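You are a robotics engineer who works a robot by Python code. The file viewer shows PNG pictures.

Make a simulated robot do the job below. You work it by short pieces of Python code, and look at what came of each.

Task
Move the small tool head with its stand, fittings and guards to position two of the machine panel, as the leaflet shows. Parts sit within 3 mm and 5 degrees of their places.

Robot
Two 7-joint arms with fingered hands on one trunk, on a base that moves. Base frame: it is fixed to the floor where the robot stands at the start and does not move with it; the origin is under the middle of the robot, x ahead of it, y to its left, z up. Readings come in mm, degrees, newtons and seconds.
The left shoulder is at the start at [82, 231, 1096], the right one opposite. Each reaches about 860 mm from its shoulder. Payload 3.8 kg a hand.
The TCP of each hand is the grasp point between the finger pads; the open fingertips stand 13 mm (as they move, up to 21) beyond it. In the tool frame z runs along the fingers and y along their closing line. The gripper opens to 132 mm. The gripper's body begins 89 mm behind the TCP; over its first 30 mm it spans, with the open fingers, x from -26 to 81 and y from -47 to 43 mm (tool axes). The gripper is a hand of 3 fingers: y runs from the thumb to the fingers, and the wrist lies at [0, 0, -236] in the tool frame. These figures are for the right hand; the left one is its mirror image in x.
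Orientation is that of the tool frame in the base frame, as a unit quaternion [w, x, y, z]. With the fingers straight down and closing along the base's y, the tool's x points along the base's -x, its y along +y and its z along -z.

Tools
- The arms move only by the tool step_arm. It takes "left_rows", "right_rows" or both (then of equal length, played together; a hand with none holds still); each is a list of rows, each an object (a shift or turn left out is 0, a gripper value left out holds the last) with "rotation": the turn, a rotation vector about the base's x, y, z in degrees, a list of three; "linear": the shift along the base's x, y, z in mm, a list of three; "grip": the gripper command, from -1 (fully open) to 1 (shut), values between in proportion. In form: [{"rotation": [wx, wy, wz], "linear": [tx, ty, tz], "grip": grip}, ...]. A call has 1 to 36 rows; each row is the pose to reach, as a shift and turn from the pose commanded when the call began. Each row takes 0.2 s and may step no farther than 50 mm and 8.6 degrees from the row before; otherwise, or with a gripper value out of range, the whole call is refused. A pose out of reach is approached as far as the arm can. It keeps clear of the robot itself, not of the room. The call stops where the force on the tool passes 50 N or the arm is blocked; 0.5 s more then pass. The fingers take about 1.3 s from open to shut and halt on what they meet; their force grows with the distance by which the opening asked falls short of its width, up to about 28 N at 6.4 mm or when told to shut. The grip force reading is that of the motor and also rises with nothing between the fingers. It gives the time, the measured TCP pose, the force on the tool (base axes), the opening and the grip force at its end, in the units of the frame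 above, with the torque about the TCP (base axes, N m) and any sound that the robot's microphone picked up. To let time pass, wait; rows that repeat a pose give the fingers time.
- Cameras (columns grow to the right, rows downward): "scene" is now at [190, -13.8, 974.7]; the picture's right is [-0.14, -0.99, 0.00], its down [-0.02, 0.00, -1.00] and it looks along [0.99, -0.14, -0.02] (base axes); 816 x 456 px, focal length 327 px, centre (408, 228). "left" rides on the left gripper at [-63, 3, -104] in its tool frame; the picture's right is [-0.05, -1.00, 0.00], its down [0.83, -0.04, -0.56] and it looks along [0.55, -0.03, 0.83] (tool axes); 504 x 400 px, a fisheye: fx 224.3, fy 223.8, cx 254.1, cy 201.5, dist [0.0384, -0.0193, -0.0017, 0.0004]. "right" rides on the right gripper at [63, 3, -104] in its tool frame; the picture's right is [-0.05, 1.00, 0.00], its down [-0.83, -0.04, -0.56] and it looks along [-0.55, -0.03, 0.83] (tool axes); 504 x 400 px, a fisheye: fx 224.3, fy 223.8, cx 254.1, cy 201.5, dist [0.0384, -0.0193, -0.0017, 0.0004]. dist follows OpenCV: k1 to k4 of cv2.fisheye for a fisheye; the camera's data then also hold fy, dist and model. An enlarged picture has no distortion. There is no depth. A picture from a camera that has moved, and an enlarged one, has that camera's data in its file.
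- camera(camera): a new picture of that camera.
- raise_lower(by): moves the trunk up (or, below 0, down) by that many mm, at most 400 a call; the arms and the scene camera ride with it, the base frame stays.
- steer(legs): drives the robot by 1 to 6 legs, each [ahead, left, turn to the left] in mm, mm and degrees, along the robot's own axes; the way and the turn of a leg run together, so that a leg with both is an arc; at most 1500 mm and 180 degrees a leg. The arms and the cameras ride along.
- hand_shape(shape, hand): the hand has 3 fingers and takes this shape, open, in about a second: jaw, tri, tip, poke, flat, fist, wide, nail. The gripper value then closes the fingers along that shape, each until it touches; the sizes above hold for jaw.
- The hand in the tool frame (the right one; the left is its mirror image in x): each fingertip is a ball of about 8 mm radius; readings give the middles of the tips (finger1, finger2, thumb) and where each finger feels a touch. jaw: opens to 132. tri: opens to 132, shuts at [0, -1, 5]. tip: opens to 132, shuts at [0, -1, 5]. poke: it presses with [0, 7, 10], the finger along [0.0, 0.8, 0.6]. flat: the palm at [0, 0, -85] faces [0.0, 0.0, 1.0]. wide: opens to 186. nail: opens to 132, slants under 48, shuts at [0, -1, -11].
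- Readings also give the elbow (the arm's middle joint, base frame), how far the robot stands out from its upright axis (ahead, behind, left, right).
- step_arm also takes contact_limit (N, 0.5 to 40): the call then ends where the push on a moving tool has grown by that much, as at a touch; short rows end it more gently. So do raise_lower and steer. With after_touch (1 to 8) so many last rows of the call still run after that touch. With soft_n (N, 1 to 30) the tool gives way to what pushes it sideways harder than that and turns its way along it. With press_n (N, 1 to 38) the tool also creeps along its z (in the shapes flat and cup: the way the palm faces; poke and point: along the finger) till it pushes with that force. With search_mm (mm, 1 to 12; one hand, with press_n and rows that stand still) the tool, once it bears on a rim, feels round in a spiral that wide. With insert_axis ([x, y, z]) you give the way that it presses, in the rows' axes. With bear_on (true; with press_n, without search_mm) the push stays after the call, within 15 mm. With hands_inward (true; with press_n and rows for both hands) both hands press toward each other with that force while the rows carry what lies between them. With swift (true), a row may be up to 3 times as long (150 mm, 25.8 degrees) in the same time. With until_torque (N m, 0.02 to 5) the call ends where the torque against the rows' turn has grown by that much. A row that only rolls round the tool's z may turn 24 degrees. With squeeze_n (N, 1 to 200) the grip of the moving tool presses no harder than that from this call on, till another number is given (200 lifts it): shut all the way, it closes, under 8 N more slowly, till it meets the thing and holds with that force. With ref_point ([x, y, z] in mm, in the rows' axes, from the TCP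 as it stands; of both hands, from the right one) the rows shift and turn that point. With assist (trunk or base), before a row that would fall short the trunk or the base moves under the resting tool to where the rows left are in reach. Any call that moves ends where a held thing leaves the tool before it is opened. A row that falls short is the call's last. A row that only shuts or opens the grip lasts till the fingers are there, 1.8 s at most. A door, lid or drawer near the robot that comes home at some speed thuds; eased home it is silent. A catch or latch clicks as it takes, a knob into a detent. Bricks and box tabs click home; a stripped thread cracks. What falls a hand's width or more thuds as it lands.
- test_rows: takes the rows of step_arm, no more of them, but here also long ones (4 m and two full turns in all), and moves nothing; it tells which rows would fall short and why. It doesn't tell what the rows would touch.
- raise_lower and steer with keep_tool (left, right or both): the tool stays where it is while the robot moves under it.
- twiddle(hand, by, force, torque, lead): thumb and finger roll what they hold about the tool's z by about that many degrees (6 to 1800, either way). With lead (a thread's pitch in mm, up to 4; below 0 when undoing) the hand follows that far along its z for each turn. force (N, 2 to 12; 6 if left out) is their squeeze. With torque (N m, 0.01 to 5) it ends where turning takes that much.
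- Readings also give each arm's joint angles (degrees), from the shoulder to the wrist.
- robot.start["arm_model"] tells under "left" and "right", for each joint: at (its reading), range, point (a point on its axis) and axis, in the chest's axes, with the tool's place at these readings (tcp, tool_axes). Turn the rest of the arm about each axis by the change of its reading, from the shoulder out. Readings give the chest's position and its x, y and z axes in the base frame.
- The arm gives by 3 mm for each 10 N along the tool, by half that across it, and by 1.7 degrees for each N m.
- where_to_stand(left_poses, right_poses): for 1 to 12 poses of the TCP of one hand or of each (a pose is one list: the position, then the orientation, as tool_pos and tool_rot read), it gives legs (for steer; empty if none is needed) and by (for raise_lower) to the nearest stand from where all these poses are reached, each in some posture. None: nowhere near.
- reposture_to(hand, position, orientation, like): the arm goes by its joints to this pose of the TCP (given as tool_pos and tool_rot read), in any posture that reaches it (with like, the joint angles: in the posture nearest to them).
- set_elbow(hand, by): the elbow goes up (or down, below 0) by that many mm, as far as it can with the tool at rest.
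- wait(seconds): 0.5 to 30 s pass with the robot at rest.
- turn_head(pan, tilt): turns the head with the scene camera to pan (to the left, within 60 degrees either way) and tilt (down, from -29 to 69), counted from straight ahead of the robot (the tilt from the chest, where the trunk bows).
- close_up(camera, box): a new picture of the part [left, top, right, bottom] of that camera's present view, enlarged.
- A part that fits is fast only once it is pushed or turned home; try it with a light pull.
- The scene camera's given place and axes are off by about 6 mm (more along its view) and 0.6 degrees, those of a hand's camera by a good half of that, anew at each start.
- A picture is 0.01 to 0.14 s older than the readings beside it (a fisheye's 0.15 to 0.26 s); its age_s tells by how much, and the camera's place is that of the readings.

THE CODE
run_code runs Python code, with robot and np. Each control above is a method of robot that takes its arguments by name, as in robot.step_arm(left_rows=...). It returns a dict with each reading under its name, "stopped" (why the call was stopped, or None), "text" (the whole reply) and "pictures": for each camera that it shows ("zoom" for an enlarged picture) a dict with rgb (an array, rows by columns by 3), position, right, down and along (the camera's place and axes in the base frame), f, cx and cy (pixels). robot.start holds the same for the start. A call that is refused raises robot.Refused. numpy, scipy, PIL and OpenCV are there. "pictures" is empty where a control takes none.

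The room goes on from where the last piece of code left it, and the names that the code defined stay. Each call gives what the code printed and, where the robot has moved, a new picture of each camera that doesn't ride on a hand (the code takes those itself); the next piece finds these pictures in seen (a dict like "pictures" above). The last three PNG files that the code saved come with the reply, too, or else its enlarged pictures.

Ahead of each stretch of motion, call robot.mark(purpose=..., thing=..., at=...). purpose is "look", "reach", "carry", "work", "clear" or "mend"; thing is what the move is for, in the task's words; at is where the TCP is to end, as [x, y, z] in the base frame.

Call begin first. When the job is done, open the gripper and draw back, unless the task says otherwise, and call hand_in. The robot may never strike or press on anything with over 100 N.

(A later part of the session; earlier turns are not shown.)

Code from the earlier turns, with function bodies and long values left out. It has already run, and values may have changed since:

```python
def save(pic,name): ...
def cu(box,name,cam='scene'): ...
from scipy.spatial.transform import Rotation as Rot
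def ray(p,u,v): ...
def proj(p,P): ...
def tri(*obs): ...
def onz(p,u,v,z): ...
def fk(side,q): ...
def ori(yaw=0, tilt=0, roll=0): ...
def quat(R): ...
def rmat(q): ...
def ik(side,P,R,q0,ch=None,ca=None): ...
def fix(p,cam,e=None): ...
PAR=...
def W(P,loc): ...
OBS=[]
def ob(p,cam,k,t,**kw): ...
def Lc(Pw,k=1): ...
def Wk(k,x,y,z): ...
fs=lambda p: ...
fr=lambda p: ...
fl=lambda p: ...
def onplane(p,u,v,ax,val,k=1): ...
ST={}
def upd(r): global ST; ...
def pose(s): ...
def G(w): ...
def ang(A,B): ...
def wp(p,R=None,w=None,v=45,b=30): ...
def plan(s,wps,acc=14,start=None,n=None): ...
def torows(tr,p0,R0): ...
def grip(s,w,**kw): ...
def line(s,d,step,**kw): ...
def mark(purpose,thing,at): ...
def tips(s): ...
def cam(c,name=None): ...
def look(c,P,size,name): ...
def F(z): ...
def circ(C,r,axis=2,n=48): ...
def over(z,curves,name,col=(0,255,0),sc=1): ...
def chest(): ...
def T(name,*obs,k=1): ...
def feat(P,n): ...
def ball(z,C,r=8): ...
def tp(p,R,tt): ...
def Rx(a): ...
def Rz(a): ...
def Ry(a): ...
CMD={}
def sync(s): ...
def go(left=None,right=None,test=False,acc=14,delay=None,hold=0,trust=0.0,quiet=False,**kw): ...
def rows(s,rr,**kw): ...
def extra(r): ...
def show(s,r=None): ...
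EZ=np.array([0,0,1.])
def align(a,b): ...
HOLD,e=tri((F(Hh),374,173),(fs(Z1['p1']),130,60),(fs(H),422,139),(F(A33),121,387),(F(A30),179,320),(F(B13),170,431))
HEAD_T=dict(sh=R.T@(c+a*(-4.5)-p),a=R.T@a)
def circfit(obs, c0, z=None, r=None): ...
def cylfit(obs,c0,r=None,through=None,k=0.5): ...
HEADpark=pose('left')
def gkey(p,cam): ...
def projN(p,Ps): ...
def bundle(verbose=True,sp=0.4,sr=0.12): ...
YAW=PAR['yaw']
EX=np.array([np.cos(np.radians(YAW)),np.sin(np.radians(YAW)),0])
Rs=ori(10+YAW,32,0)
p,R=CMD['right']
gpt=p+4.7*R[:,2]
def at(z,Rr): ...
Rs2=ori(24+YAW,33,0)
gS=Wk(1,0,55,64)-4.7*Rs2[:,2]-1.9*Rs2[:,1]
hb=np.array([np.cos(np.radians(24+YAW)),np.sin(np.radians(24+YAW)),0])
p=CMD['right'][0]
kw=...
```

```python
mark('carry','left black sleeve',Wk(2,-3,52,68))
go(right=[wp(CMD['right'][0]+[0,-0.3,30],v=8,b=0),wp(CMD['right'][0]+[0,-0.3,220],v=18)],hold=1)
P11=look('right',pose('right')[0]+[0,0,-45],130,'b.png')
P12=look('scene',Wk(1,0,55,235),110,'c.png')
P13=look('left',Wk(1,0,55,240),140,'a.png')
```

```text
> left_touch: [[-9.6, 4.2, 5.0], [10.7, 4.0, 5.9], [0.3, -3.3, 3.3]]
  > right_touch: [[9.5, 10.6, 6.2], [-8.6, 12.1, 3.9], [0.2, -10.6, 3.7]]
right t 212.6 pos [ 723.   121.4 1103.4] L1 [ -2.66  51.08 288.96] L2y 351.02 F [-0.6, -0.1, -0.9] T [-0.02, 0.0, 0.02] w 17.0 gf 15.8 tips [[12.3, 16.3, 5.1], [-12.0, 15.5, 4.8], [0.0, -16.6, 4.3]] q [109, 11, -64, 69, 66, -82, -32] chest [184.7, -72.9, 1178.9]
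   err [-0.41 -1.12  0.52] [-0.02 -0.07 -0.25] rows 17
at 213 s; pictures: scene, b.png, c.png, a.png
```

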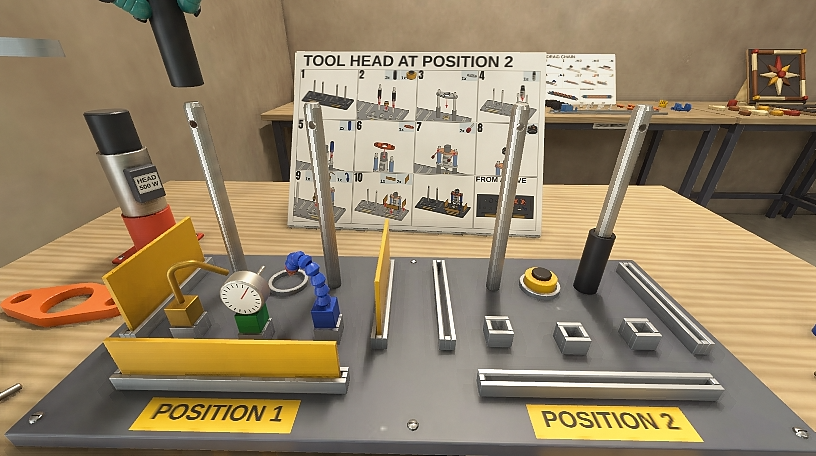

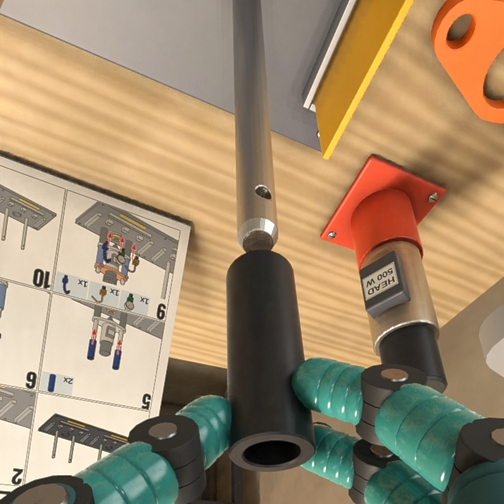

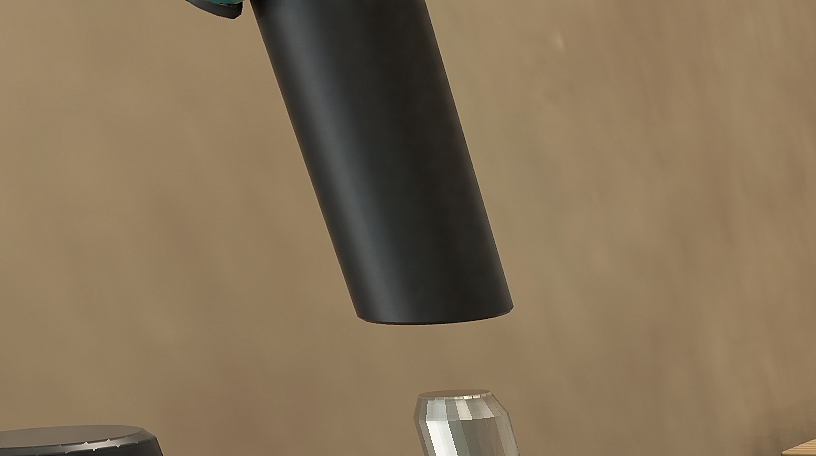

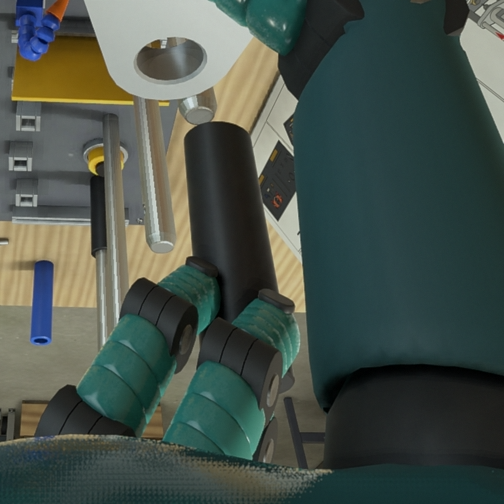

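```python
p,R=pose('right')
c,a=cylfit([(P12,[(259,30),(356,310),(432,20),(512,300)]),(P13,[(185,142),(191,240),(250,142),(274,280)]),(P11,[(227,280),(228,390),(293,280),(303,355)])],Wk(1,0,55,221),r=12.7)
tp_=T('coltop',(F(P12),454,393),(F(P13),199,115),(F(P11),259,241))
print('sleeve bottom - column top',c-tp_)
SB=dict(bot=R.T@(c-p),a=R.T@a);bias=tp_-Wk(1,0,55,207)
Rk=Rot.from_rotvec(0.5*Rot.from_matrix(align(a,EZ)).as_rotvec()).as_matrix()@R
tgt=Wk(2,0,55,213)+bias*[1,1,0]+[0.3,-0.3,0]-Rk@SB['bot']
kw=dict(right=[wp(p+[0,-25,6],b=15),wp(tgt+[0,20,14],Rk,b=12),wp(tgt,v=5)])
go(**kw,hold=1)
P14=look('right',Wk(2,0,55,215),70,'b.png')
P15=look('scene',Wk(2,0,55,225),90,'c.png')
```

```text
cyl centre [ 729.75  126.96 1035.44] lean deg [-4.95 -1.11] res [-0.1 -0.1  0.8  0.5 -0.3 -0.  -0.4 -0.2 -0.9 -0.7 -0.2  0. ]
coltop [ -0.1   55.52 207.75] [0.6, 0.6, 0.9]
sleeve bottom - column top [ 4.13  1.17 13.25]
  > left_touch: [[-9.5, 3.8, 4.9], [11.5, 3.4, 5.4], [-0.5, -3.3, 4.7]]
  > right_touch: [[9.3, 11.9, 6.1], [-8.5, 11.7, 3.6], [0.8, -10.3, 3.9]]
right t 215.9 pos [ 718.5 -180.3 1095.7] L1 [  -2.4  -250.65  281.26] L2y 49.29 F [-1.6, 0.1, 0.2] T [0.02, 0.0, 0.0] w 16.4 gf 14.7 tips [[11.9, 17.5, 5.1], [-11.9, 16.9, 4.6], [0.1, -15.4, 3.9]] q [88, 59, -54, 110, 76, -83, -42] chest [183.6, -73.4, 1180.1]
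   err [ 1.12 -0.99  0.02] [-0.06 -0.44  0.32] rows 16
at 216 s; pictures: scene, b.png, c.png
```

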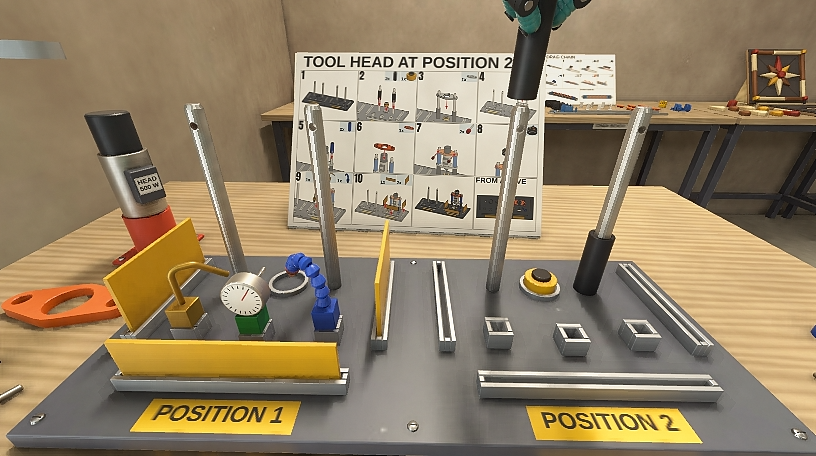

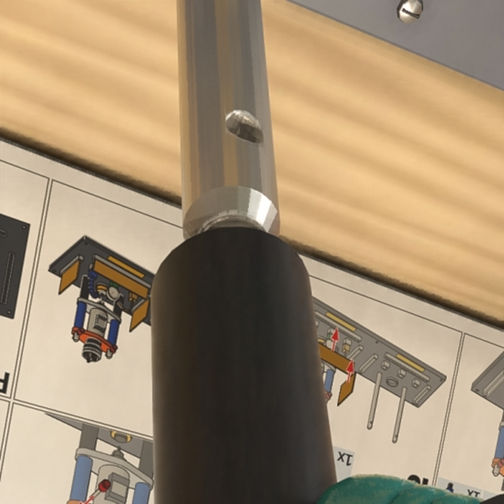

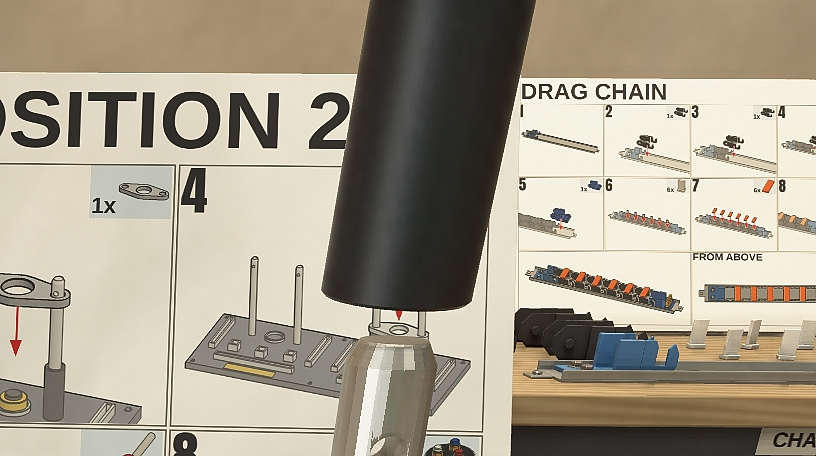

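```python
c,a=cylfit([(P15,[(368,10),(324,285),(534,10),(473,295)]),(P14,[(152,290),(155,490),(312,290),(332,470)])],Wk(2,0,55,212),r=12.7)
k,ak=cylfit([(P15,[(340,375),(332,450),(436,375),(423,450)]),(P14,[(177,10),(182,210),(261,10),(279,210)])],Wk(2,0,55,200),r=8,k=200)
d=(k-c)*[1,1,0];print('offset',d,'col',Lc(k,2))
p=CMD['right'][0]+np.clip(d,-2,2)
r=go(right=[wp(p+[0,0,-2],v=3,b=1),wp(p+[0,0,-28],v=3)],contact_limit=5)
if not r['stopped']:
    p,R=CMD['right'];gpt=p+4.7*R[:,2]
    fin=np.r_[(Wk(2,-3.2,51.0,0)+4.7*Rs2[:,2])[:2],0];print('shift',fin[:2]-gpt[:2])
    gpt[:2]=0.5*(gpt[:2]+fin[:2])
    go(right=[wp(at(195,R),v=16,b=0),wp(at(120,Rs2),Rs2,v=16,b=0),wp(at(73,Rs2),v=14)])
    r=line('right',[0,0,-13],1.5,contact_limit=3)
P15=look('scene',Wk(2,0,55,40),130,'c.png')
```

```text
cyl centre [ 725.77 -175.47 1026.44] lean deg [-2.86 -0.92] res [ 0.3  0.1  0.3  0.   0.2  0.   0.2 -0. ]
cyl centre [ 723.99 -175.66 1014.44] lean deg [0.   0.01] res [ 0.4 -0.1  0.2  0.1  0.1  0.1  0.   0.1]
offset [-1.78 -0.19 -0.  ] col [  3.02  54.01 200.  ]
  > left_touch: [[-9.6, 4.3, 5.1], [10.9, 3.6, 6.0], [0.0, -3.8, 4.1]]
  > right_touch: [[8.6, 11.6, 5.9], [-9.7, 13.4, 4.3], [-0.2, -9.7, 4.3]]
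right t 218.2 pos [ 715.9 -181.  1068.2] L1 [  -4.99 -251.39  253.76] L2y 48.55 F [-0.3, 1.1, 1.0] T [0.02, 0.01, 0.0] w 16.3 gf 14.9 tips [[11.9, 17.5, 5.1], [-11.9, 16.9, 4.6], [0.1, -15.4, 3.9]] q [85, 59, -56, 112, 73, -81, -41] chest [183.5, -73.4, 1180.1]
   err [ 0.31 -1.5   0.52] [-0.01 -0.54  0.21] rows 10
shift [2.29 0.97]
  > left_touch: [[-10.5, 3.9, 5.0], [11.5, 3.8, 6.6], [0.2, -3.8, 3.8]]
  > right_touch: [[9.1, 11.3, 5.4], [-9.5, 12.1, 5.0], [0.4, -10.3, 4.7]]
right t 221.2 pos [ 718.  -179.3  892.5] L1 [  -2.91 -249.66   78.06] L2y 50.28 F [1.7, 2.5, 1.5] T [0.02, 0.08, 0.02] w 17.4 gf 15.0 tips [[11.9, 15.7, 4.1], [-11.9, 16.9, 4.6], [0.1, -15.4, 3.9]] q [68, 54, -66, 112, 49, -66, -35] chest [183.4, -71.6, 1181.3]
   err [ 1.42 -0.24  1.12] [ 0.24 -0.42 -0.06] rows 13
  > left_touch: [[-10.0, 3.9, 4.6], [9.8, 3.3, 7.0], [0.4, -4.2, 4.3]]
  > right_touch: [[8.5, 11.1, 5.4], [-9.0, 11.8, 3.5], [-0.3, -9.9, 4.1]]
right t 223.4 pos [ 718.2 -178.3  878.3] L1 [  -2.73 -248.65   63.86] L2y 51.28 F [0.2, -0.3, 0.5] T [0.0, 0.06, 0.03] w 17.4 gf 14.8 tips [[11.9, 15.7, 4.1], [-11.9, 16.9, 4.6], [0.1, -15.4, 3.9]] q [67, 53, -67, 111, 47, -65, -35] chest [183.3, -71.7, 1181.2]
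at 223 s; pictures: scene, c.png
```

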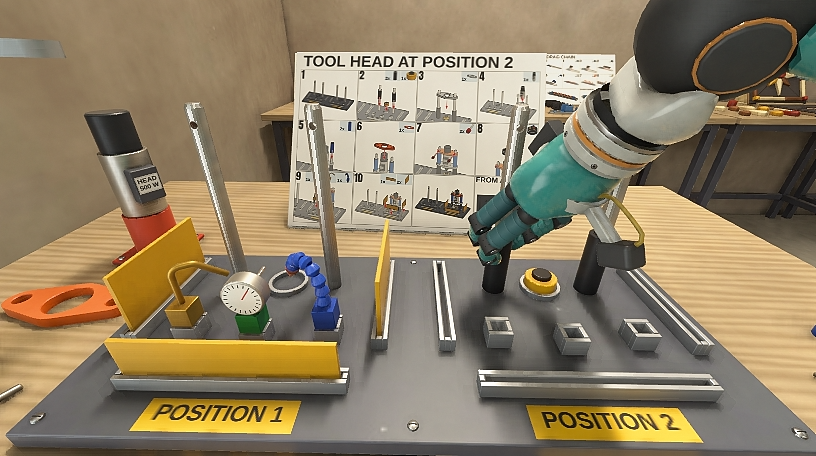

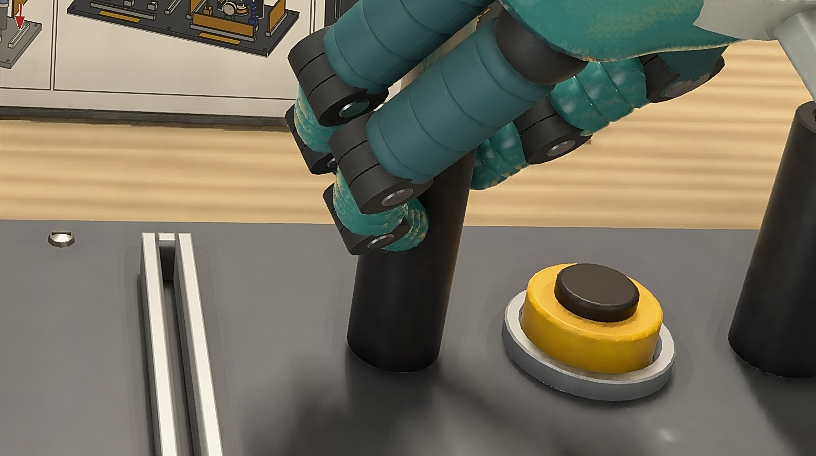

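```python
print(onplane(F(P15),396,372,0,-12.7,k=2), onplane(F(P15),790,377,0,-12,k=2))
P14=look('right',Wk(2,0,55,45),110,'b.png')
over(P15,[circ(Wk(2,0,55,0),12.7),circ(Wk(2,0,-55,0),12.7)],'c.png')
over(P14,[circ(Wk(2,0,55,0),12.7),circ(Wk(2,0,55,75.7),12.7)],'b.png')
```

```text
[-12.7   56.79   1.29] [-12.   -52.42   0.98]
at 223 s; pictures: c.png, b.png
```

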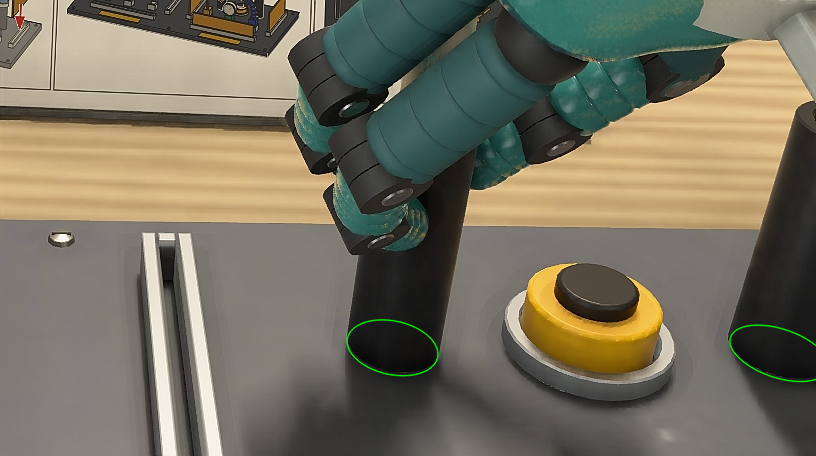

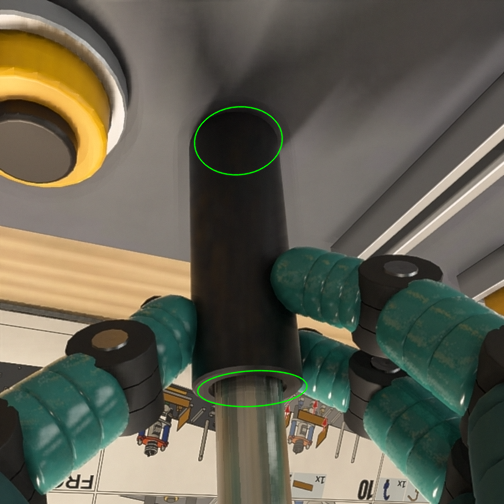

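```python
mark('clear','left black sleeve',(600,-390,1000))
grip('right',37)
p=CMD['right'][0]
go(right=[wp(p-9*hb+[0,0,25],v=14,b=10),wp(p-90*hb+[0,0,110],v=40,b=50),wp((600,-400,1000),ori(0,0,20),44)])
mark('carry','grey lower plate',(690,200,1072))
b0=np.array(ST['robot x, y, heading']);pl0=pose('left')
r=upd(robot.steer(legs=[[22,-72,0]]));extra(r);show('left');show('right');print(r['robot x, y, heading'])
sync('left');sync('right')
S3=cam('scene')
Q1=cu([330,230,650,409],'a.png');Q1['cam']='scene'
Q2=cu([60,70,600,372],'b.png');Q2['cam']='scene'
```

```text
> left_touch: [[-9.9, 3.9, 4.5], [10.8, 4.8, 5.6], [0.2, -4.2, 4.0]]
right t 224.5 pos [ 718.2 -178.4  878.3] L1 [  -2.73 -248.75   63.86] L2y 51.18 F [0.3, -0.5, 0.0] T [0.01, 0.04, 0.01] w 37.1 gf 0.0 tips [[12.4, 25.6, 5.5], [-11.8, 27.1, 4.8], [-0.2, -27.0, 4.3]] q [67, 53, -67, 112, 47, -65, -35] chest [183.3, -71.8, 1181.2]
  > left_touch: [[-10.3, 4.1, 5.0], [11.3, 3.9, 6.1], [0.0, -4.3, 4.0]]
right t 227.4 pos [ 598.8 -400.6 1000.4] L1 [-118.61 -472.81  185.96] L2y -172.88 F [0.3, 0.1, -0.3] T [0.01, -0.07, 0.01] w 43.3 gf 0.0 tips [[11.2, 29.9, 6.1], [-12.0, 29.7, 5.3], [0.4, -30.7, 3.6]] q [74, 86, -58, 114, 98, -90, -64] chest [183.5, -71.7, 1181.0]
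   err [-1.2 -0.6  0.4] [-0.    0.    0.15] rows 12
  > left_touch: [[-10.0, 4.1, 5.5], [11.0, 3.6, 5.8], [-0.4, -4.3, 3.6]]
left t 229.0 pos [ 690.9  199.  1071.6] L1 [-35.98 128.17 257.16] L2y 428.10 F [0.0, -0.5, -1.2] T [0.01, 0.01, 0.0] w 2.1 gf 27.9 tips [[-12.7, 9.1, 5.8], [12.8, 9.4, 6.0], [-0.2, -9.7, 4.5]] q [118, 80, -105, 93, -66, 83, 30] chest [204.8, -144.5, 1179.7]
right t 229.0 pos [ 620.1 -473.2  998.7] L1 [ -96.16 -545.07  184.26] L2y -245.13 F [-0.3, 0.3, -0.1] T [0.03, -0.03, -0.01] w 43.3 gf 0.0 tips [[11.2, 29.9, 6.1], [-12.0, 29.7, 5.3], [0.4, -30.7, 3.6]] q [74, 86, -58, 114, 98, -90, -64] chest [204.8, -144.5, 1179.7]
[216.5, -146.3, -0.2]
at 229 s; pictures: scene, a.png, b.png
```

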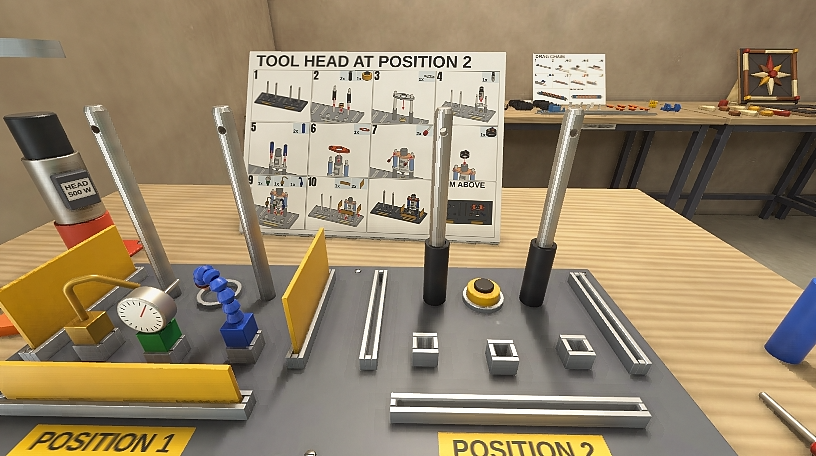

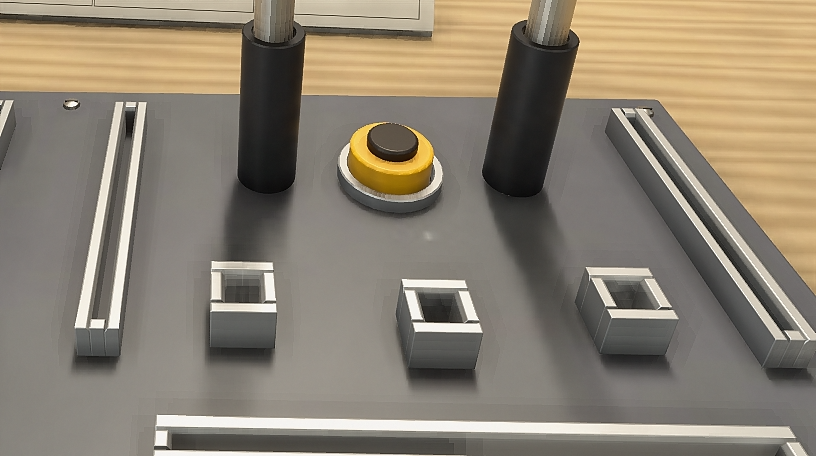

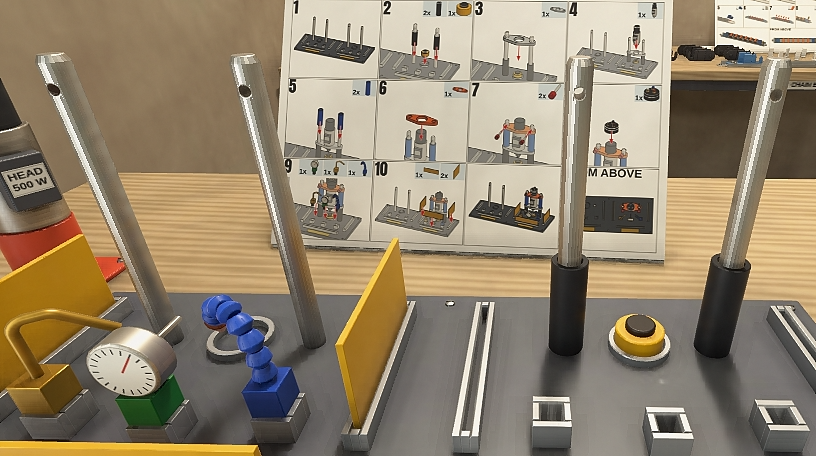

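```python
n0=len(OBS)
ob(Q1,'scene',2,'railL',BL=(115,102),BR=(147,102),FL=(75,328),FR=(120,329)); ob(Q1,'scene',2,'railR',BL=(612,108),FL=(776,338))
ob(Q1,'scene',2,'sockL',BL=(212,262),BR=(273,263),FL=(210,312),FR=(277,313)); ob(Q1,'scene',2,'sockM',BL=(402,280),BR=(465,281),FL=(413,332),FR=(481,333)); ob(Q1,'scene',2,'sockR',BL=(586,267),BR=(649,268),FL=(611,318),FR=(678,319))
ob(Q1,'scene',2,'front',BL=(157,415),BR=(792,427)); ob(Q1,'scene',0,'screw',BM=(71,103))
ob(Q2,'scene',1,'top',L=(52,55),R=(243,56)); ob(Q2,'scene',2,'top',L=(581,58),R=(778,60)); ob(Q2,'scene',2,'hole',L=(580,93),R=(776,96)); ob(Q2,'scene',1,'hole',L=(53,89),R=(245,90))
print(np.array([proj(F(p),feat(PAR,n))-uv for p,c,n,uv in OBS[n0:]]).round(1).T)
cu([245,120,381,196],'a.png');cu([245,170,381,246],'b.png');cu([370,170,506,246],'c.png');
```

```text
[[ 0.3 -0.2 -1.  -1.6 -1.4 -1.5 -1.7 -0.5 -0.1 -0.5 -1.5 -0.5  0.9  1.6 -1.8 -1.7 -0.6  0.  -2.9 -2.   0.5 -1.3 -0.  -0.9  0.5 -0.7  0.   1.2 -0. ]
 [-0.6 -0.2 -1.3 -1.6 -0.2  0.4 -2.4 -2.4 -2.4 -2.3 -2.4 -2.3 -1.8 -1.6 -1.6 -1.6 -1.9 -1.7 -0.  -0.4 -0.8 -1.3 -1.2 -1.3 -2.2  0.5 -1.2  1.   1.3]]
at 229 s; pictures: a.png, b.png, c.png
```

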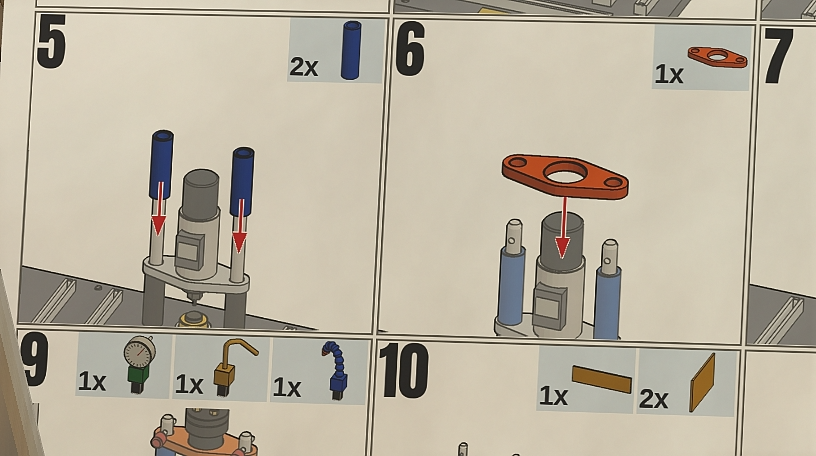

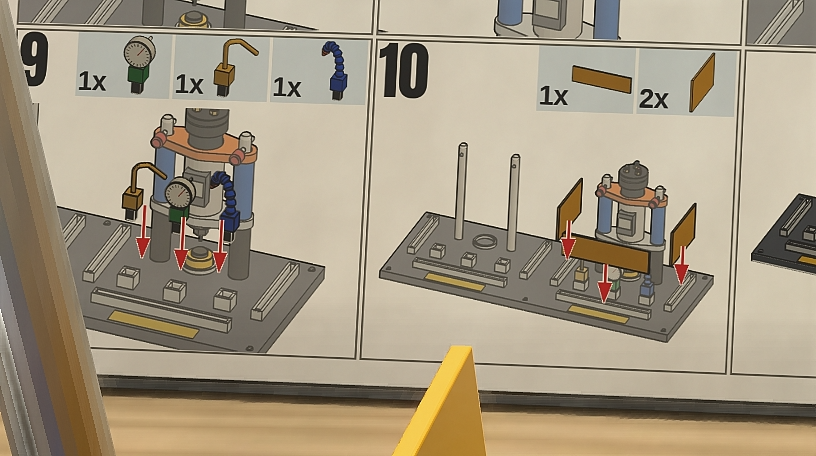

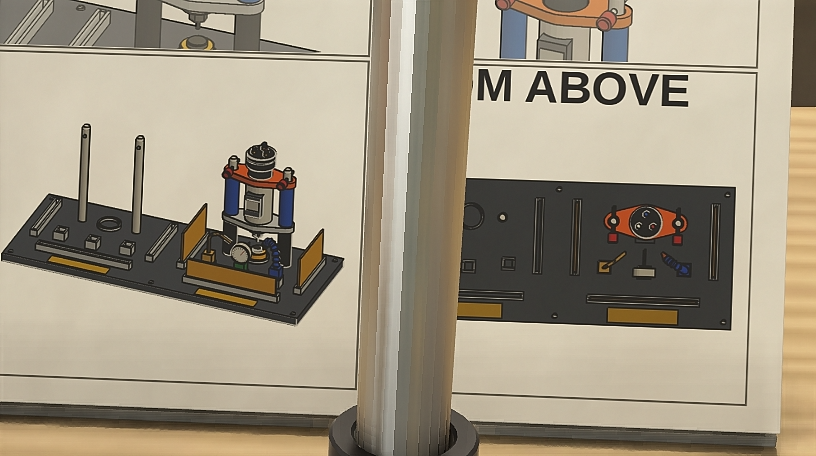

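```python
bundle(False)
YAW=PAR['yaw'];Rc=ori(0,0,90+YAW)
tgt=Wk(2,-25.3,-0.5,223)
mark('carry','grey lower plate',Wk(2,-25.3,0,85))
kw=dict(left=[wp(tgt+[0,40,28],Rc,v=42,b=25),wp(tgt+[0,0,10],v=12,b=6),wp(tgt,v=4)])
go(**kw,test=True);go(**kw,hold=1)
A46=look('left',pose('left')[0]+[20,0,0],150,'b.png')
A47=look('scene',Wk(2,0,0,215),95,'c.png')
A48=look('left',Wk(2,0,55,215),50,'a.png')
```

```text
{'x0': (722.33, 0.26), 'y0': (-79.97, 0.24), 'z0': (814.35, 0.42), 'yaw': (-0.94, 0.06), 'D': (300.0, 0.13)}
{'scene': array([ 0.2 , -2.69,  6.03,  0.05,  0.09, -0.2 ]), 'left': array([-0.97, -1.28,  4.5 ,  0.15,  0.44, -0.28]), 'right': array([-3.91, -0.53,  0.42, -0.59,  0.12,  0.04])}
rms 1.2810590387792806 nuis rms [0.2  0.31 0.14 0.07 0.07 0.08]
18 rows: every row is in reach
left fingertips at the last pose, as now bent (base frame): [[686.0, -217.0, 1031.0], [685.0, -241.0, 1030.0], [705.0, -230.0, 1032.0]]
  > left_touch: [[-10.3, 4.0, 4.6], [10.9, 3.8, 5.9], [0.7, -4.3, 4.6]]
left t 232.9 pos [ 692.7 -229.3 1035.7] L1 [ -27.18 -299.8   221.35] L2y 0.20 F [0.8, 0.7, -0.2] T [-0.04, 0.05, -0.01] w 1.9 gf 28.3 tips [[-12.7, 9.1, 5.8], [12.8, 9.4, 6.0], [-0.2, -9.7, 4.5]] q [122, 20, -98, 66, -58, 79, 64] chest [205.8, -145.0, 1180.0]
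   err [-1.86  0.73 -1.65] [ 0.16 -0.    0.13] rows 19
at 233 s; pictures: scene, b.png, c.png, a.png
```

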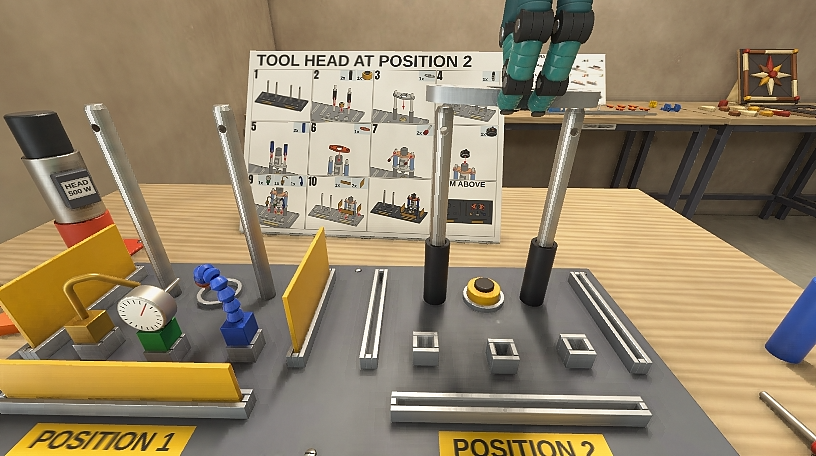

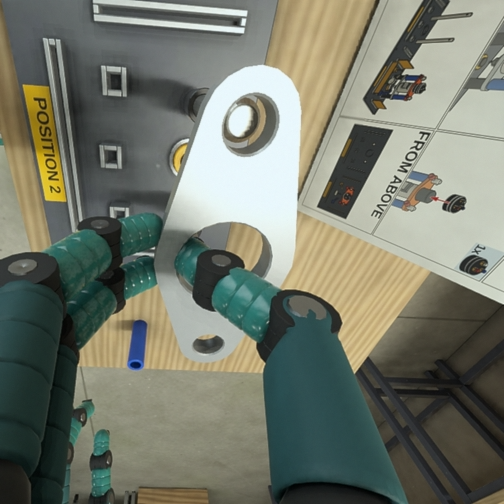

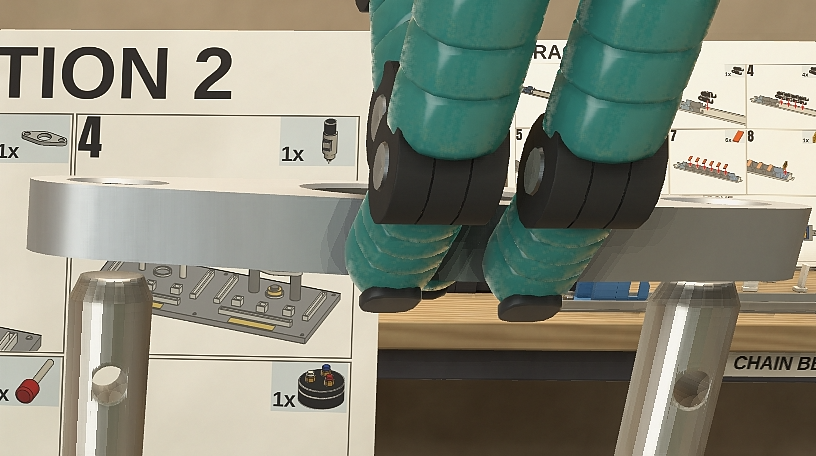

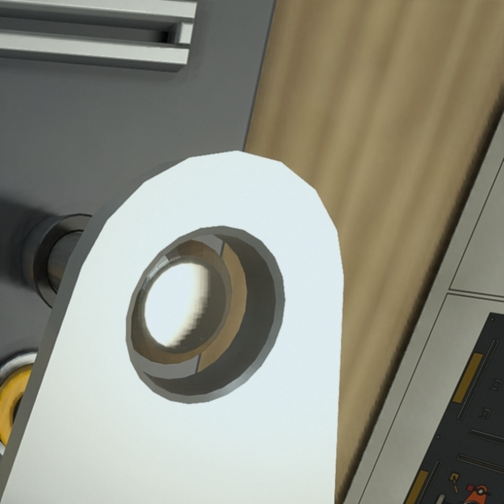

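```python
A49=look('left',Wk(2,0,-55,220),50,'a.png')
hL=T('holeL',(F(A47),119,180),(F(A48),205.5,314),k=2);hR=T('holeR',(F(A47),709,201),(F(A46),208,343.5),k=2)
cL=T('colL',(F(A47),113,274),(F(A48),183,304),k=2)
print('colR',onplane(F(A47),693,284,0,Lc(cL,2)[0],k=2))
d=hL-hR;print(np.linalg.norm(d),'yaw',np.degrees(np.arctan2(-d[0],d[1]))-YAW,'roll',np.degrees(np.arcsin(d[2]/110)))
```

```text
holeL [ -3.15  54.83 223.83] [0.0, 0.0]
holeR [ -0.61 -53.77 221.08] [0.6, 0.6]
colL [ -1.87  54.79 207.55] [0.1, 0.1]
colR [ -1.87 -53.27 206.44]
108.66043371789175 yaw 1.3430840228183294 roll 1.4323332612369741
at 233 s; pictures: a.png
```

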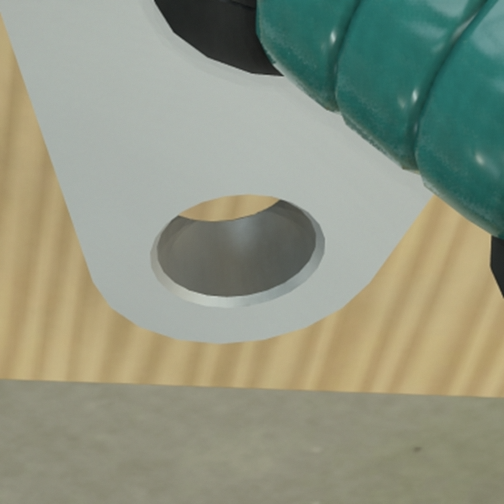

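```python
p,R=CMD['left'];ctr=p+25.3*EX
dR=Rz(-1.1)@Rx(-1.3)
p2=ctr+dR@(p-ctr);R2=dR@R
r=go(left=[wp(p2+[0,0,-1],R2,v=2,b=0),wp(p2+[0,0,-26],v=3)],contact_limit=5)
if not r['stopped']:
    p=CMD['left'][0]
    r=go(left=[wp(np.r_[p[:2]+[0.3,0],PAR['z0']+96],v=10)])
    A50=look('scene',Wk(2,0,0,90),110,'a.png')
    r=line('left',[0,0,-16],1.5,contact_limit=4)
A47=look('scene',Wk(2,0,0,85),110,'c.png')
A46=look('left',pose('left')[0]+[20,0,0],150,'b.png')
```

```text
> left_touch: [[-11.2, 4.2, 5.3], [11.2, 4.0, 6.5], [-0.1, -4.1, 4.2]]
left t 236.2 pos [ 694.7 -227.5 1010.3] L1 [ -25.21 -297.97  195.95] L2y 2.03 F [-0.1, 0.7, -1.6] T [0.03, 0.05, -0.03] w 1.8 gf 28.0 tips [[-11.7, 8.6, 4.3], [12.8, 9.4, 6.0], [-0.2, -9.7, 4.5]] q [120, 20, -98, 68, -60, 75, 63] chest [205.8, -144.9, 1180.0]
   err [ 0.12  2.05 -1.04] [0.17 0.16 0.09] rows 14
  > left_touch: [[-9.6, 3.9, 5.0], [10.7, 5.2, 5.9], [0.2, -3.4, 3.4]]
left t 238.9 pos [ 695.1 -229.1  908.5] L1 [ -24.78 -299.56   94.15] L2y 0.44 F [-0.8, -1.0, -2.3] T [0.0, 0.03, 0.01] w 1.7 gf 27.9 tips [[-11.7, 8.6, 4.3], [12.8, 9.4, 6.0], [-0.2, -9.7, 4.5]] q [111, 16, -103, 67, -65, 66, 65] chest [205.8, -144.9, 1180.0]
   err [ 0.22  0.45 -1.85] [0.17 0.16 0.09] rows 11
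  > left_touch: [[-9.8, 4.1, 4.0], [10.9, 4.9, 5.5], [0.6, -4.1, 3.5]]
  > stopped in row 9 (left hand): the force on the tool changed by as much as was asked; the commanded pose now lies on the row's line, as far along as the tool got
  STOPPED
left t 241.3 pos [ 694.5 -229.6  900. ] L1 [ -25.37 -300.07   85.65] L2y -0.07 F [-0.3, 0.4, 1.3] T [0.01, -0.01, -0.03] w 1.7 gf 28.1 tips [[-11.7, 8.6, 4.3], [12.8, 9.4, 6.0], [-0.2, -8.7, 3.9]] q [111, 15, -103, 67, -66, 66, 65] chest [205.7, -144.9, 1180.0]
at 241 s; pictures: scene, a.png, c.png, b.png
```

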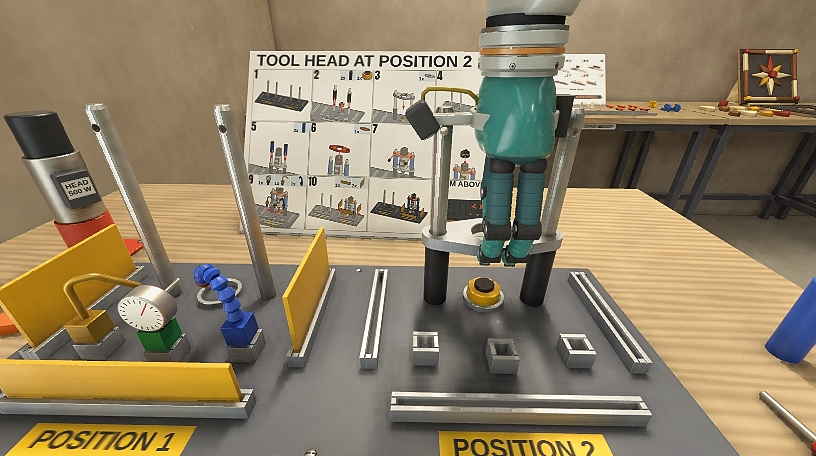

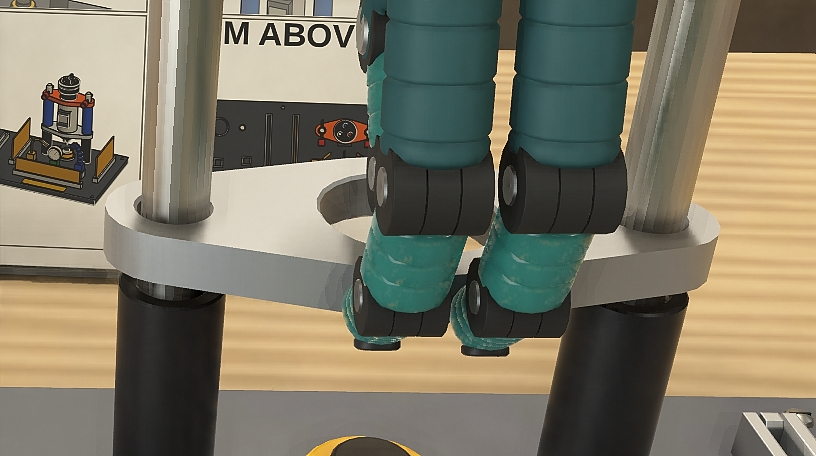

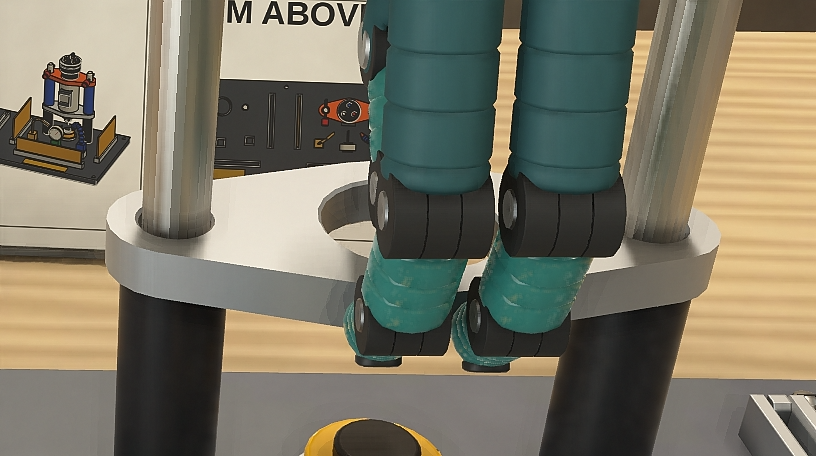

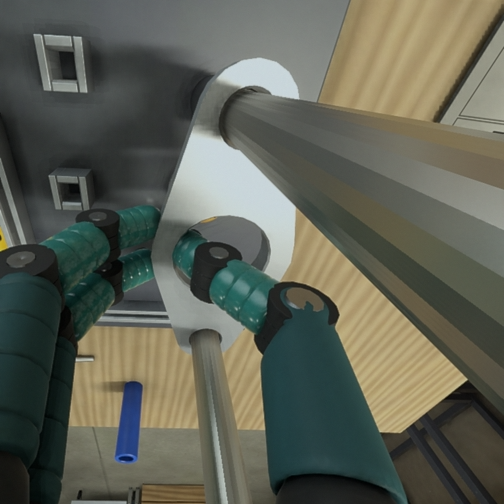

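```python
mark('clear','grey lower plate',CMD['left'][0]+[0,0,160])
rows('left',[dict(grip=G(22))]*2)
gH2=HEADpark[0]+[0,0,-1.0];Rhh=HEADpark[1]
p=CMD['left'][0]
mark('reach','tool head',gH2)
kw=dict(left=[wp(p+[0,0,30],v=14,b=0),wp(p+[0,0,178],w=22,v=45,b=30),wp((770,120,1095),ori(-40,8,180),62,b=70),wp(gH2+[0,0,75],Rhh,64,b=28,v=35),wp(gH2+[0,0,30],v=16)])
go(**kw,test=True);go(**kw,hold=1)
A51=look('left',HOLD+[0,0,110],150,'b.png')
A52=look('scene',Wk(2,0,0,85),110,'c.png')
```

```text
left t 242.6 pos [ 694.5 -229.6  899.7] L1 [ -25.37 -300.07   85.35] L2y -0.07 F [0.2, 0.4, 0.5] T [0.04, -0.01, 0.01] w 23.0 gf 0.0 tips [[-12.8, 19.0, 4.8], [12.0, 18.3, 5.4], [0.2, -20.0, 3.7]] q [111, 15, -103, 67, -66, 66, 65] chest [205.8, -144.9, 1180.0]
25 rows: every row is in reach
left fingertips at the last pose, as now bent (base frame): [[817.0, 281.0, 1000.0], [841.0, 280.0, 1006.0], [829.0, 320.0, 1004.0]]
left t 247.9 pos [ 827.5  299.  1008.8] L1 [ 98.93 230.64 194.45] L2y 530.64 F [0.3, 0.0, -0.2] T [0.02, 0.02, -0.02] w 63.1 gf 0.0 tips [[-12.3, 38.1, 5.3], [12.1, 39.2, 4.6], [-0.3, -41.1, 3.5]] q [106, 69, -111, 61, -63, 64, 96] chest [204.5, -144.4, 1180.5]
   err [ 0.  -0.1  0.1] [ 0.38 -0.12 -0.3 ] rows 26
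at 248 s; pictures: scene, b.png, c.png
```

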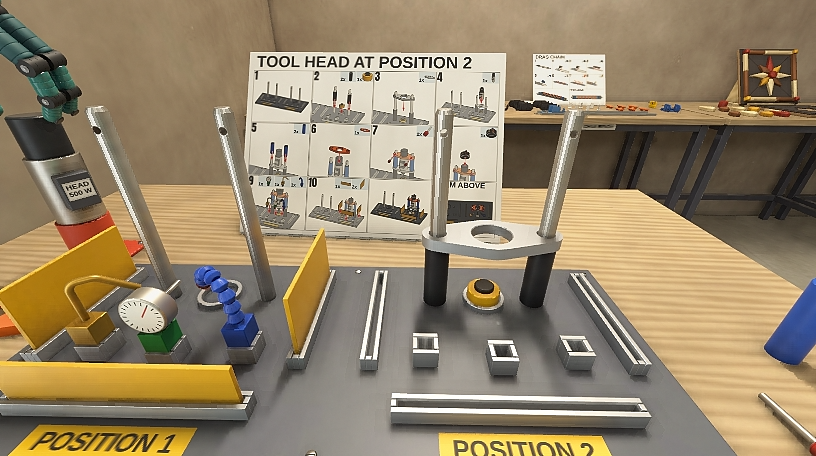

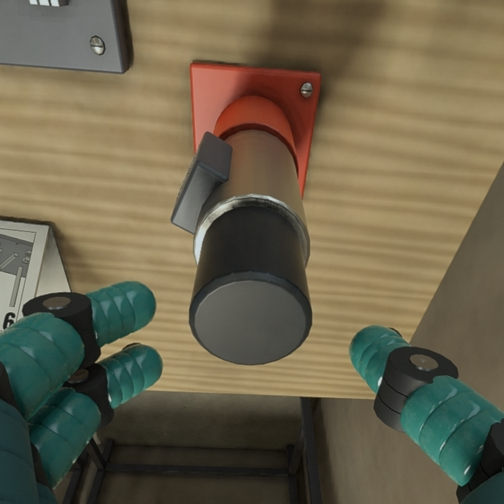

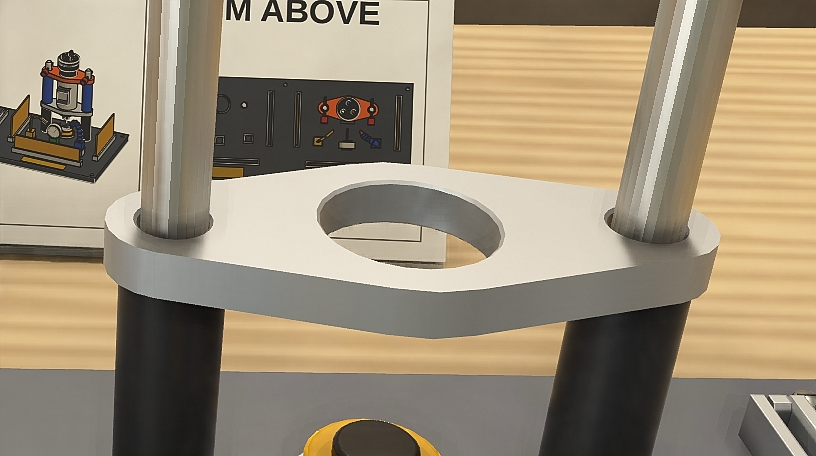

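```python
nk=circfit([(A51,[(195,320),(306,320),(250,279),(250,362)],0)],HOLD+[0,0,134],z=863.6+134.3);print(nk,pose('left')[0]+(pose('left')[0][2]-30-4.5*0.97-974)*0+4.5*Rhh[:,2]+1.2*Rhh[:,1])
go(left=[wp(gH2,v=10)],hold=1)
rows('left',[dict(grip=1)]*4,squeeze_n=200)
HEADg2=pose('left')
mark('carry','tool head',Wk(2,0,2,201))
go(left=[wp(CMD['left'][0]+[0,0,22],v=5,b=0),wp(CMD['left'][0]+[0,0,100],v=16)])
A53=look('left',pose('left')[0]+[0,0,-60],190,'b.png')
A54=look('scene',pose('left')[0]+[0,0,-80],200,'c.png')
```

```text
circle [826.85 297.92 997.9   18.59] res [ 0.1  0.1 -0.1 -0.1]
[826.85 297.92 997.9 ] [ 828.53  297.8  1004.42]
left t 249.3 pos [826.8 300.1 978.6] L1 [ 98.22 231.73 164.25] L2y 531.73 F [0.2, 0.7, -1.2] T [-0.01, -0.05, 0.02] w 63.1 gf 0.0 tips [[-12.3, 38.1, 5.3], [12.1, 39.2, 4.6], [-0.3, -41.1, 3.5]] q [105, 68, -114, 62, -62, 60, 96] chest [206.1, -143.8, 1179.7]
   err [-0.7  1.  -0.1] [ 0.38 -0.12 -0.3 ] rows 5
  > left_touch: [[-9.2, 19.8, 6.0], [9.2, 21.0, 5.0], [0.0, -19.3, 3.0]]
left t 251.5 pos [826.9 300.  978.3] L1 [ 98.32 231.63 163.95] L2y 531.63 F [0.1, -0.6, -0.1] T [-0.05, 0.01, 0.03] w 36.4 gf 19.6 tips [[-11.6, 25.6, 5.1], [12.3, 25.6, 5.6], [0.4, -26.3, 3.5]] q [105, 68, -113, 61, -62, 60, 96] chest [206.2, -143.8, 1179.7]
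  > left_touch: [[-9.6, 21.4, 6.5], [9.1, 22.4, 5.1], [-0.1, -19.5, 4.1]]
left t 254.7 pos [ 827.3  298.  1079.2] L1 [ 98.75 229.64 264.85] L2y 529.64 F [-0.5, 0.1, -11.2] T [0.06, 0.01, -0.01] w 35.4 gf 28.0 tips [[-11.6, 25.6, 5.1], [12.3, 25.6, 5.6], [0.3, -25.1, 4.3]] q [114, 69, -111, 57, -62, 73, 94] chest [206.0, -143.5, 1179.5]
   err [-0.2 -1.1  0.5] [ 0.38 -0.   -0.3 ] rows 11
at 255 s; pictures: scene, b.png, c.png
```

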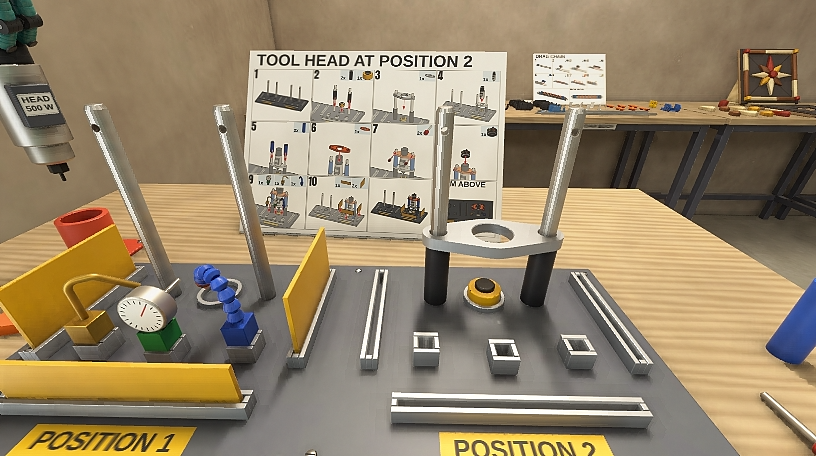

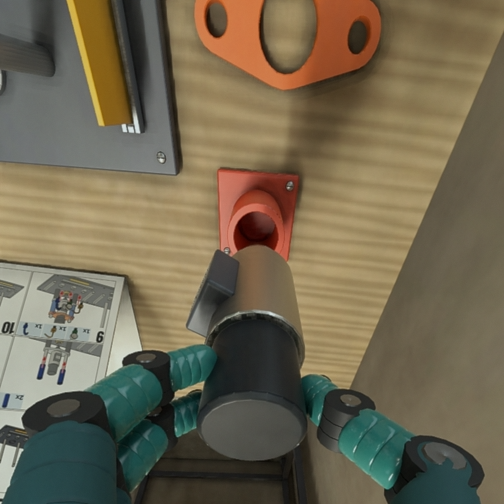

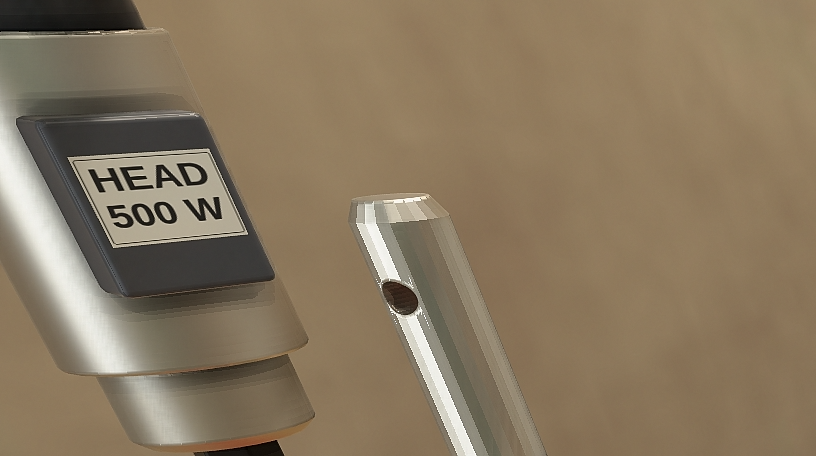

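```python
p,R=CMD['left'];Rh2=Rz(-62)@R
tgt=Wk(2,0,0,147.5)-Rh2@HEAD_T['sh'];print(Lc(tgt,2))
kw=dict(left=[wp((805,190,1082),Rz(-30)@R,v=30,b=50),wp((798,-60,1082),Rh2,v=36,b=50),wp(tgt+[72,0,4],v=30,b=35),wp(tgt,v=14)],acc=7)
go(**kw,test=True);go(**kw,hold=1)
A55=look('left',Wk(2,0,0,150),170,'b.png')
A56=look('scene',Wk(2,0,0,140),150,'c.png')
A57=look('right',Wk(2,0,0,140),200,'a.png')
```

```text
[ -1.28   0.27 262.02]
27 rows: every row is in reach
left fingertips at the last pose, as now bent (base frame): [[692.0, -231.0, 1068.0], [702.0, -253.0, 1074.0], [742.0, -219.0, 1072.0]]
  > left_touch: [[-9.3, 20.4, 6.5], [8.7, 22.1, 5.0], [-0.2, -20.1, 4.5]]
left t 261.1 pos [ 717.8 -230.2 1075.7] L1 [  -2.07 -300.29  261.35] L2y -0.29 F [-0.4, 0.4, -11.6] T [0.06, 0.0, 0.0] w 35.4 gf 28.4 tips [[-11.6, 25.6, 5.1], [12.3, 25.6, 5.6], [0.2, -25.8, 4.5]] q [124, 29, -98, 74, -58, 66, 92] chest [205.8, -144.2, 1180.4]
   err [-0.79 -0.54 -0.66] [-0.05 -0.39  0.03] rows 28
at 261 s; pictures: scene, b.png, c.png, a.png
```

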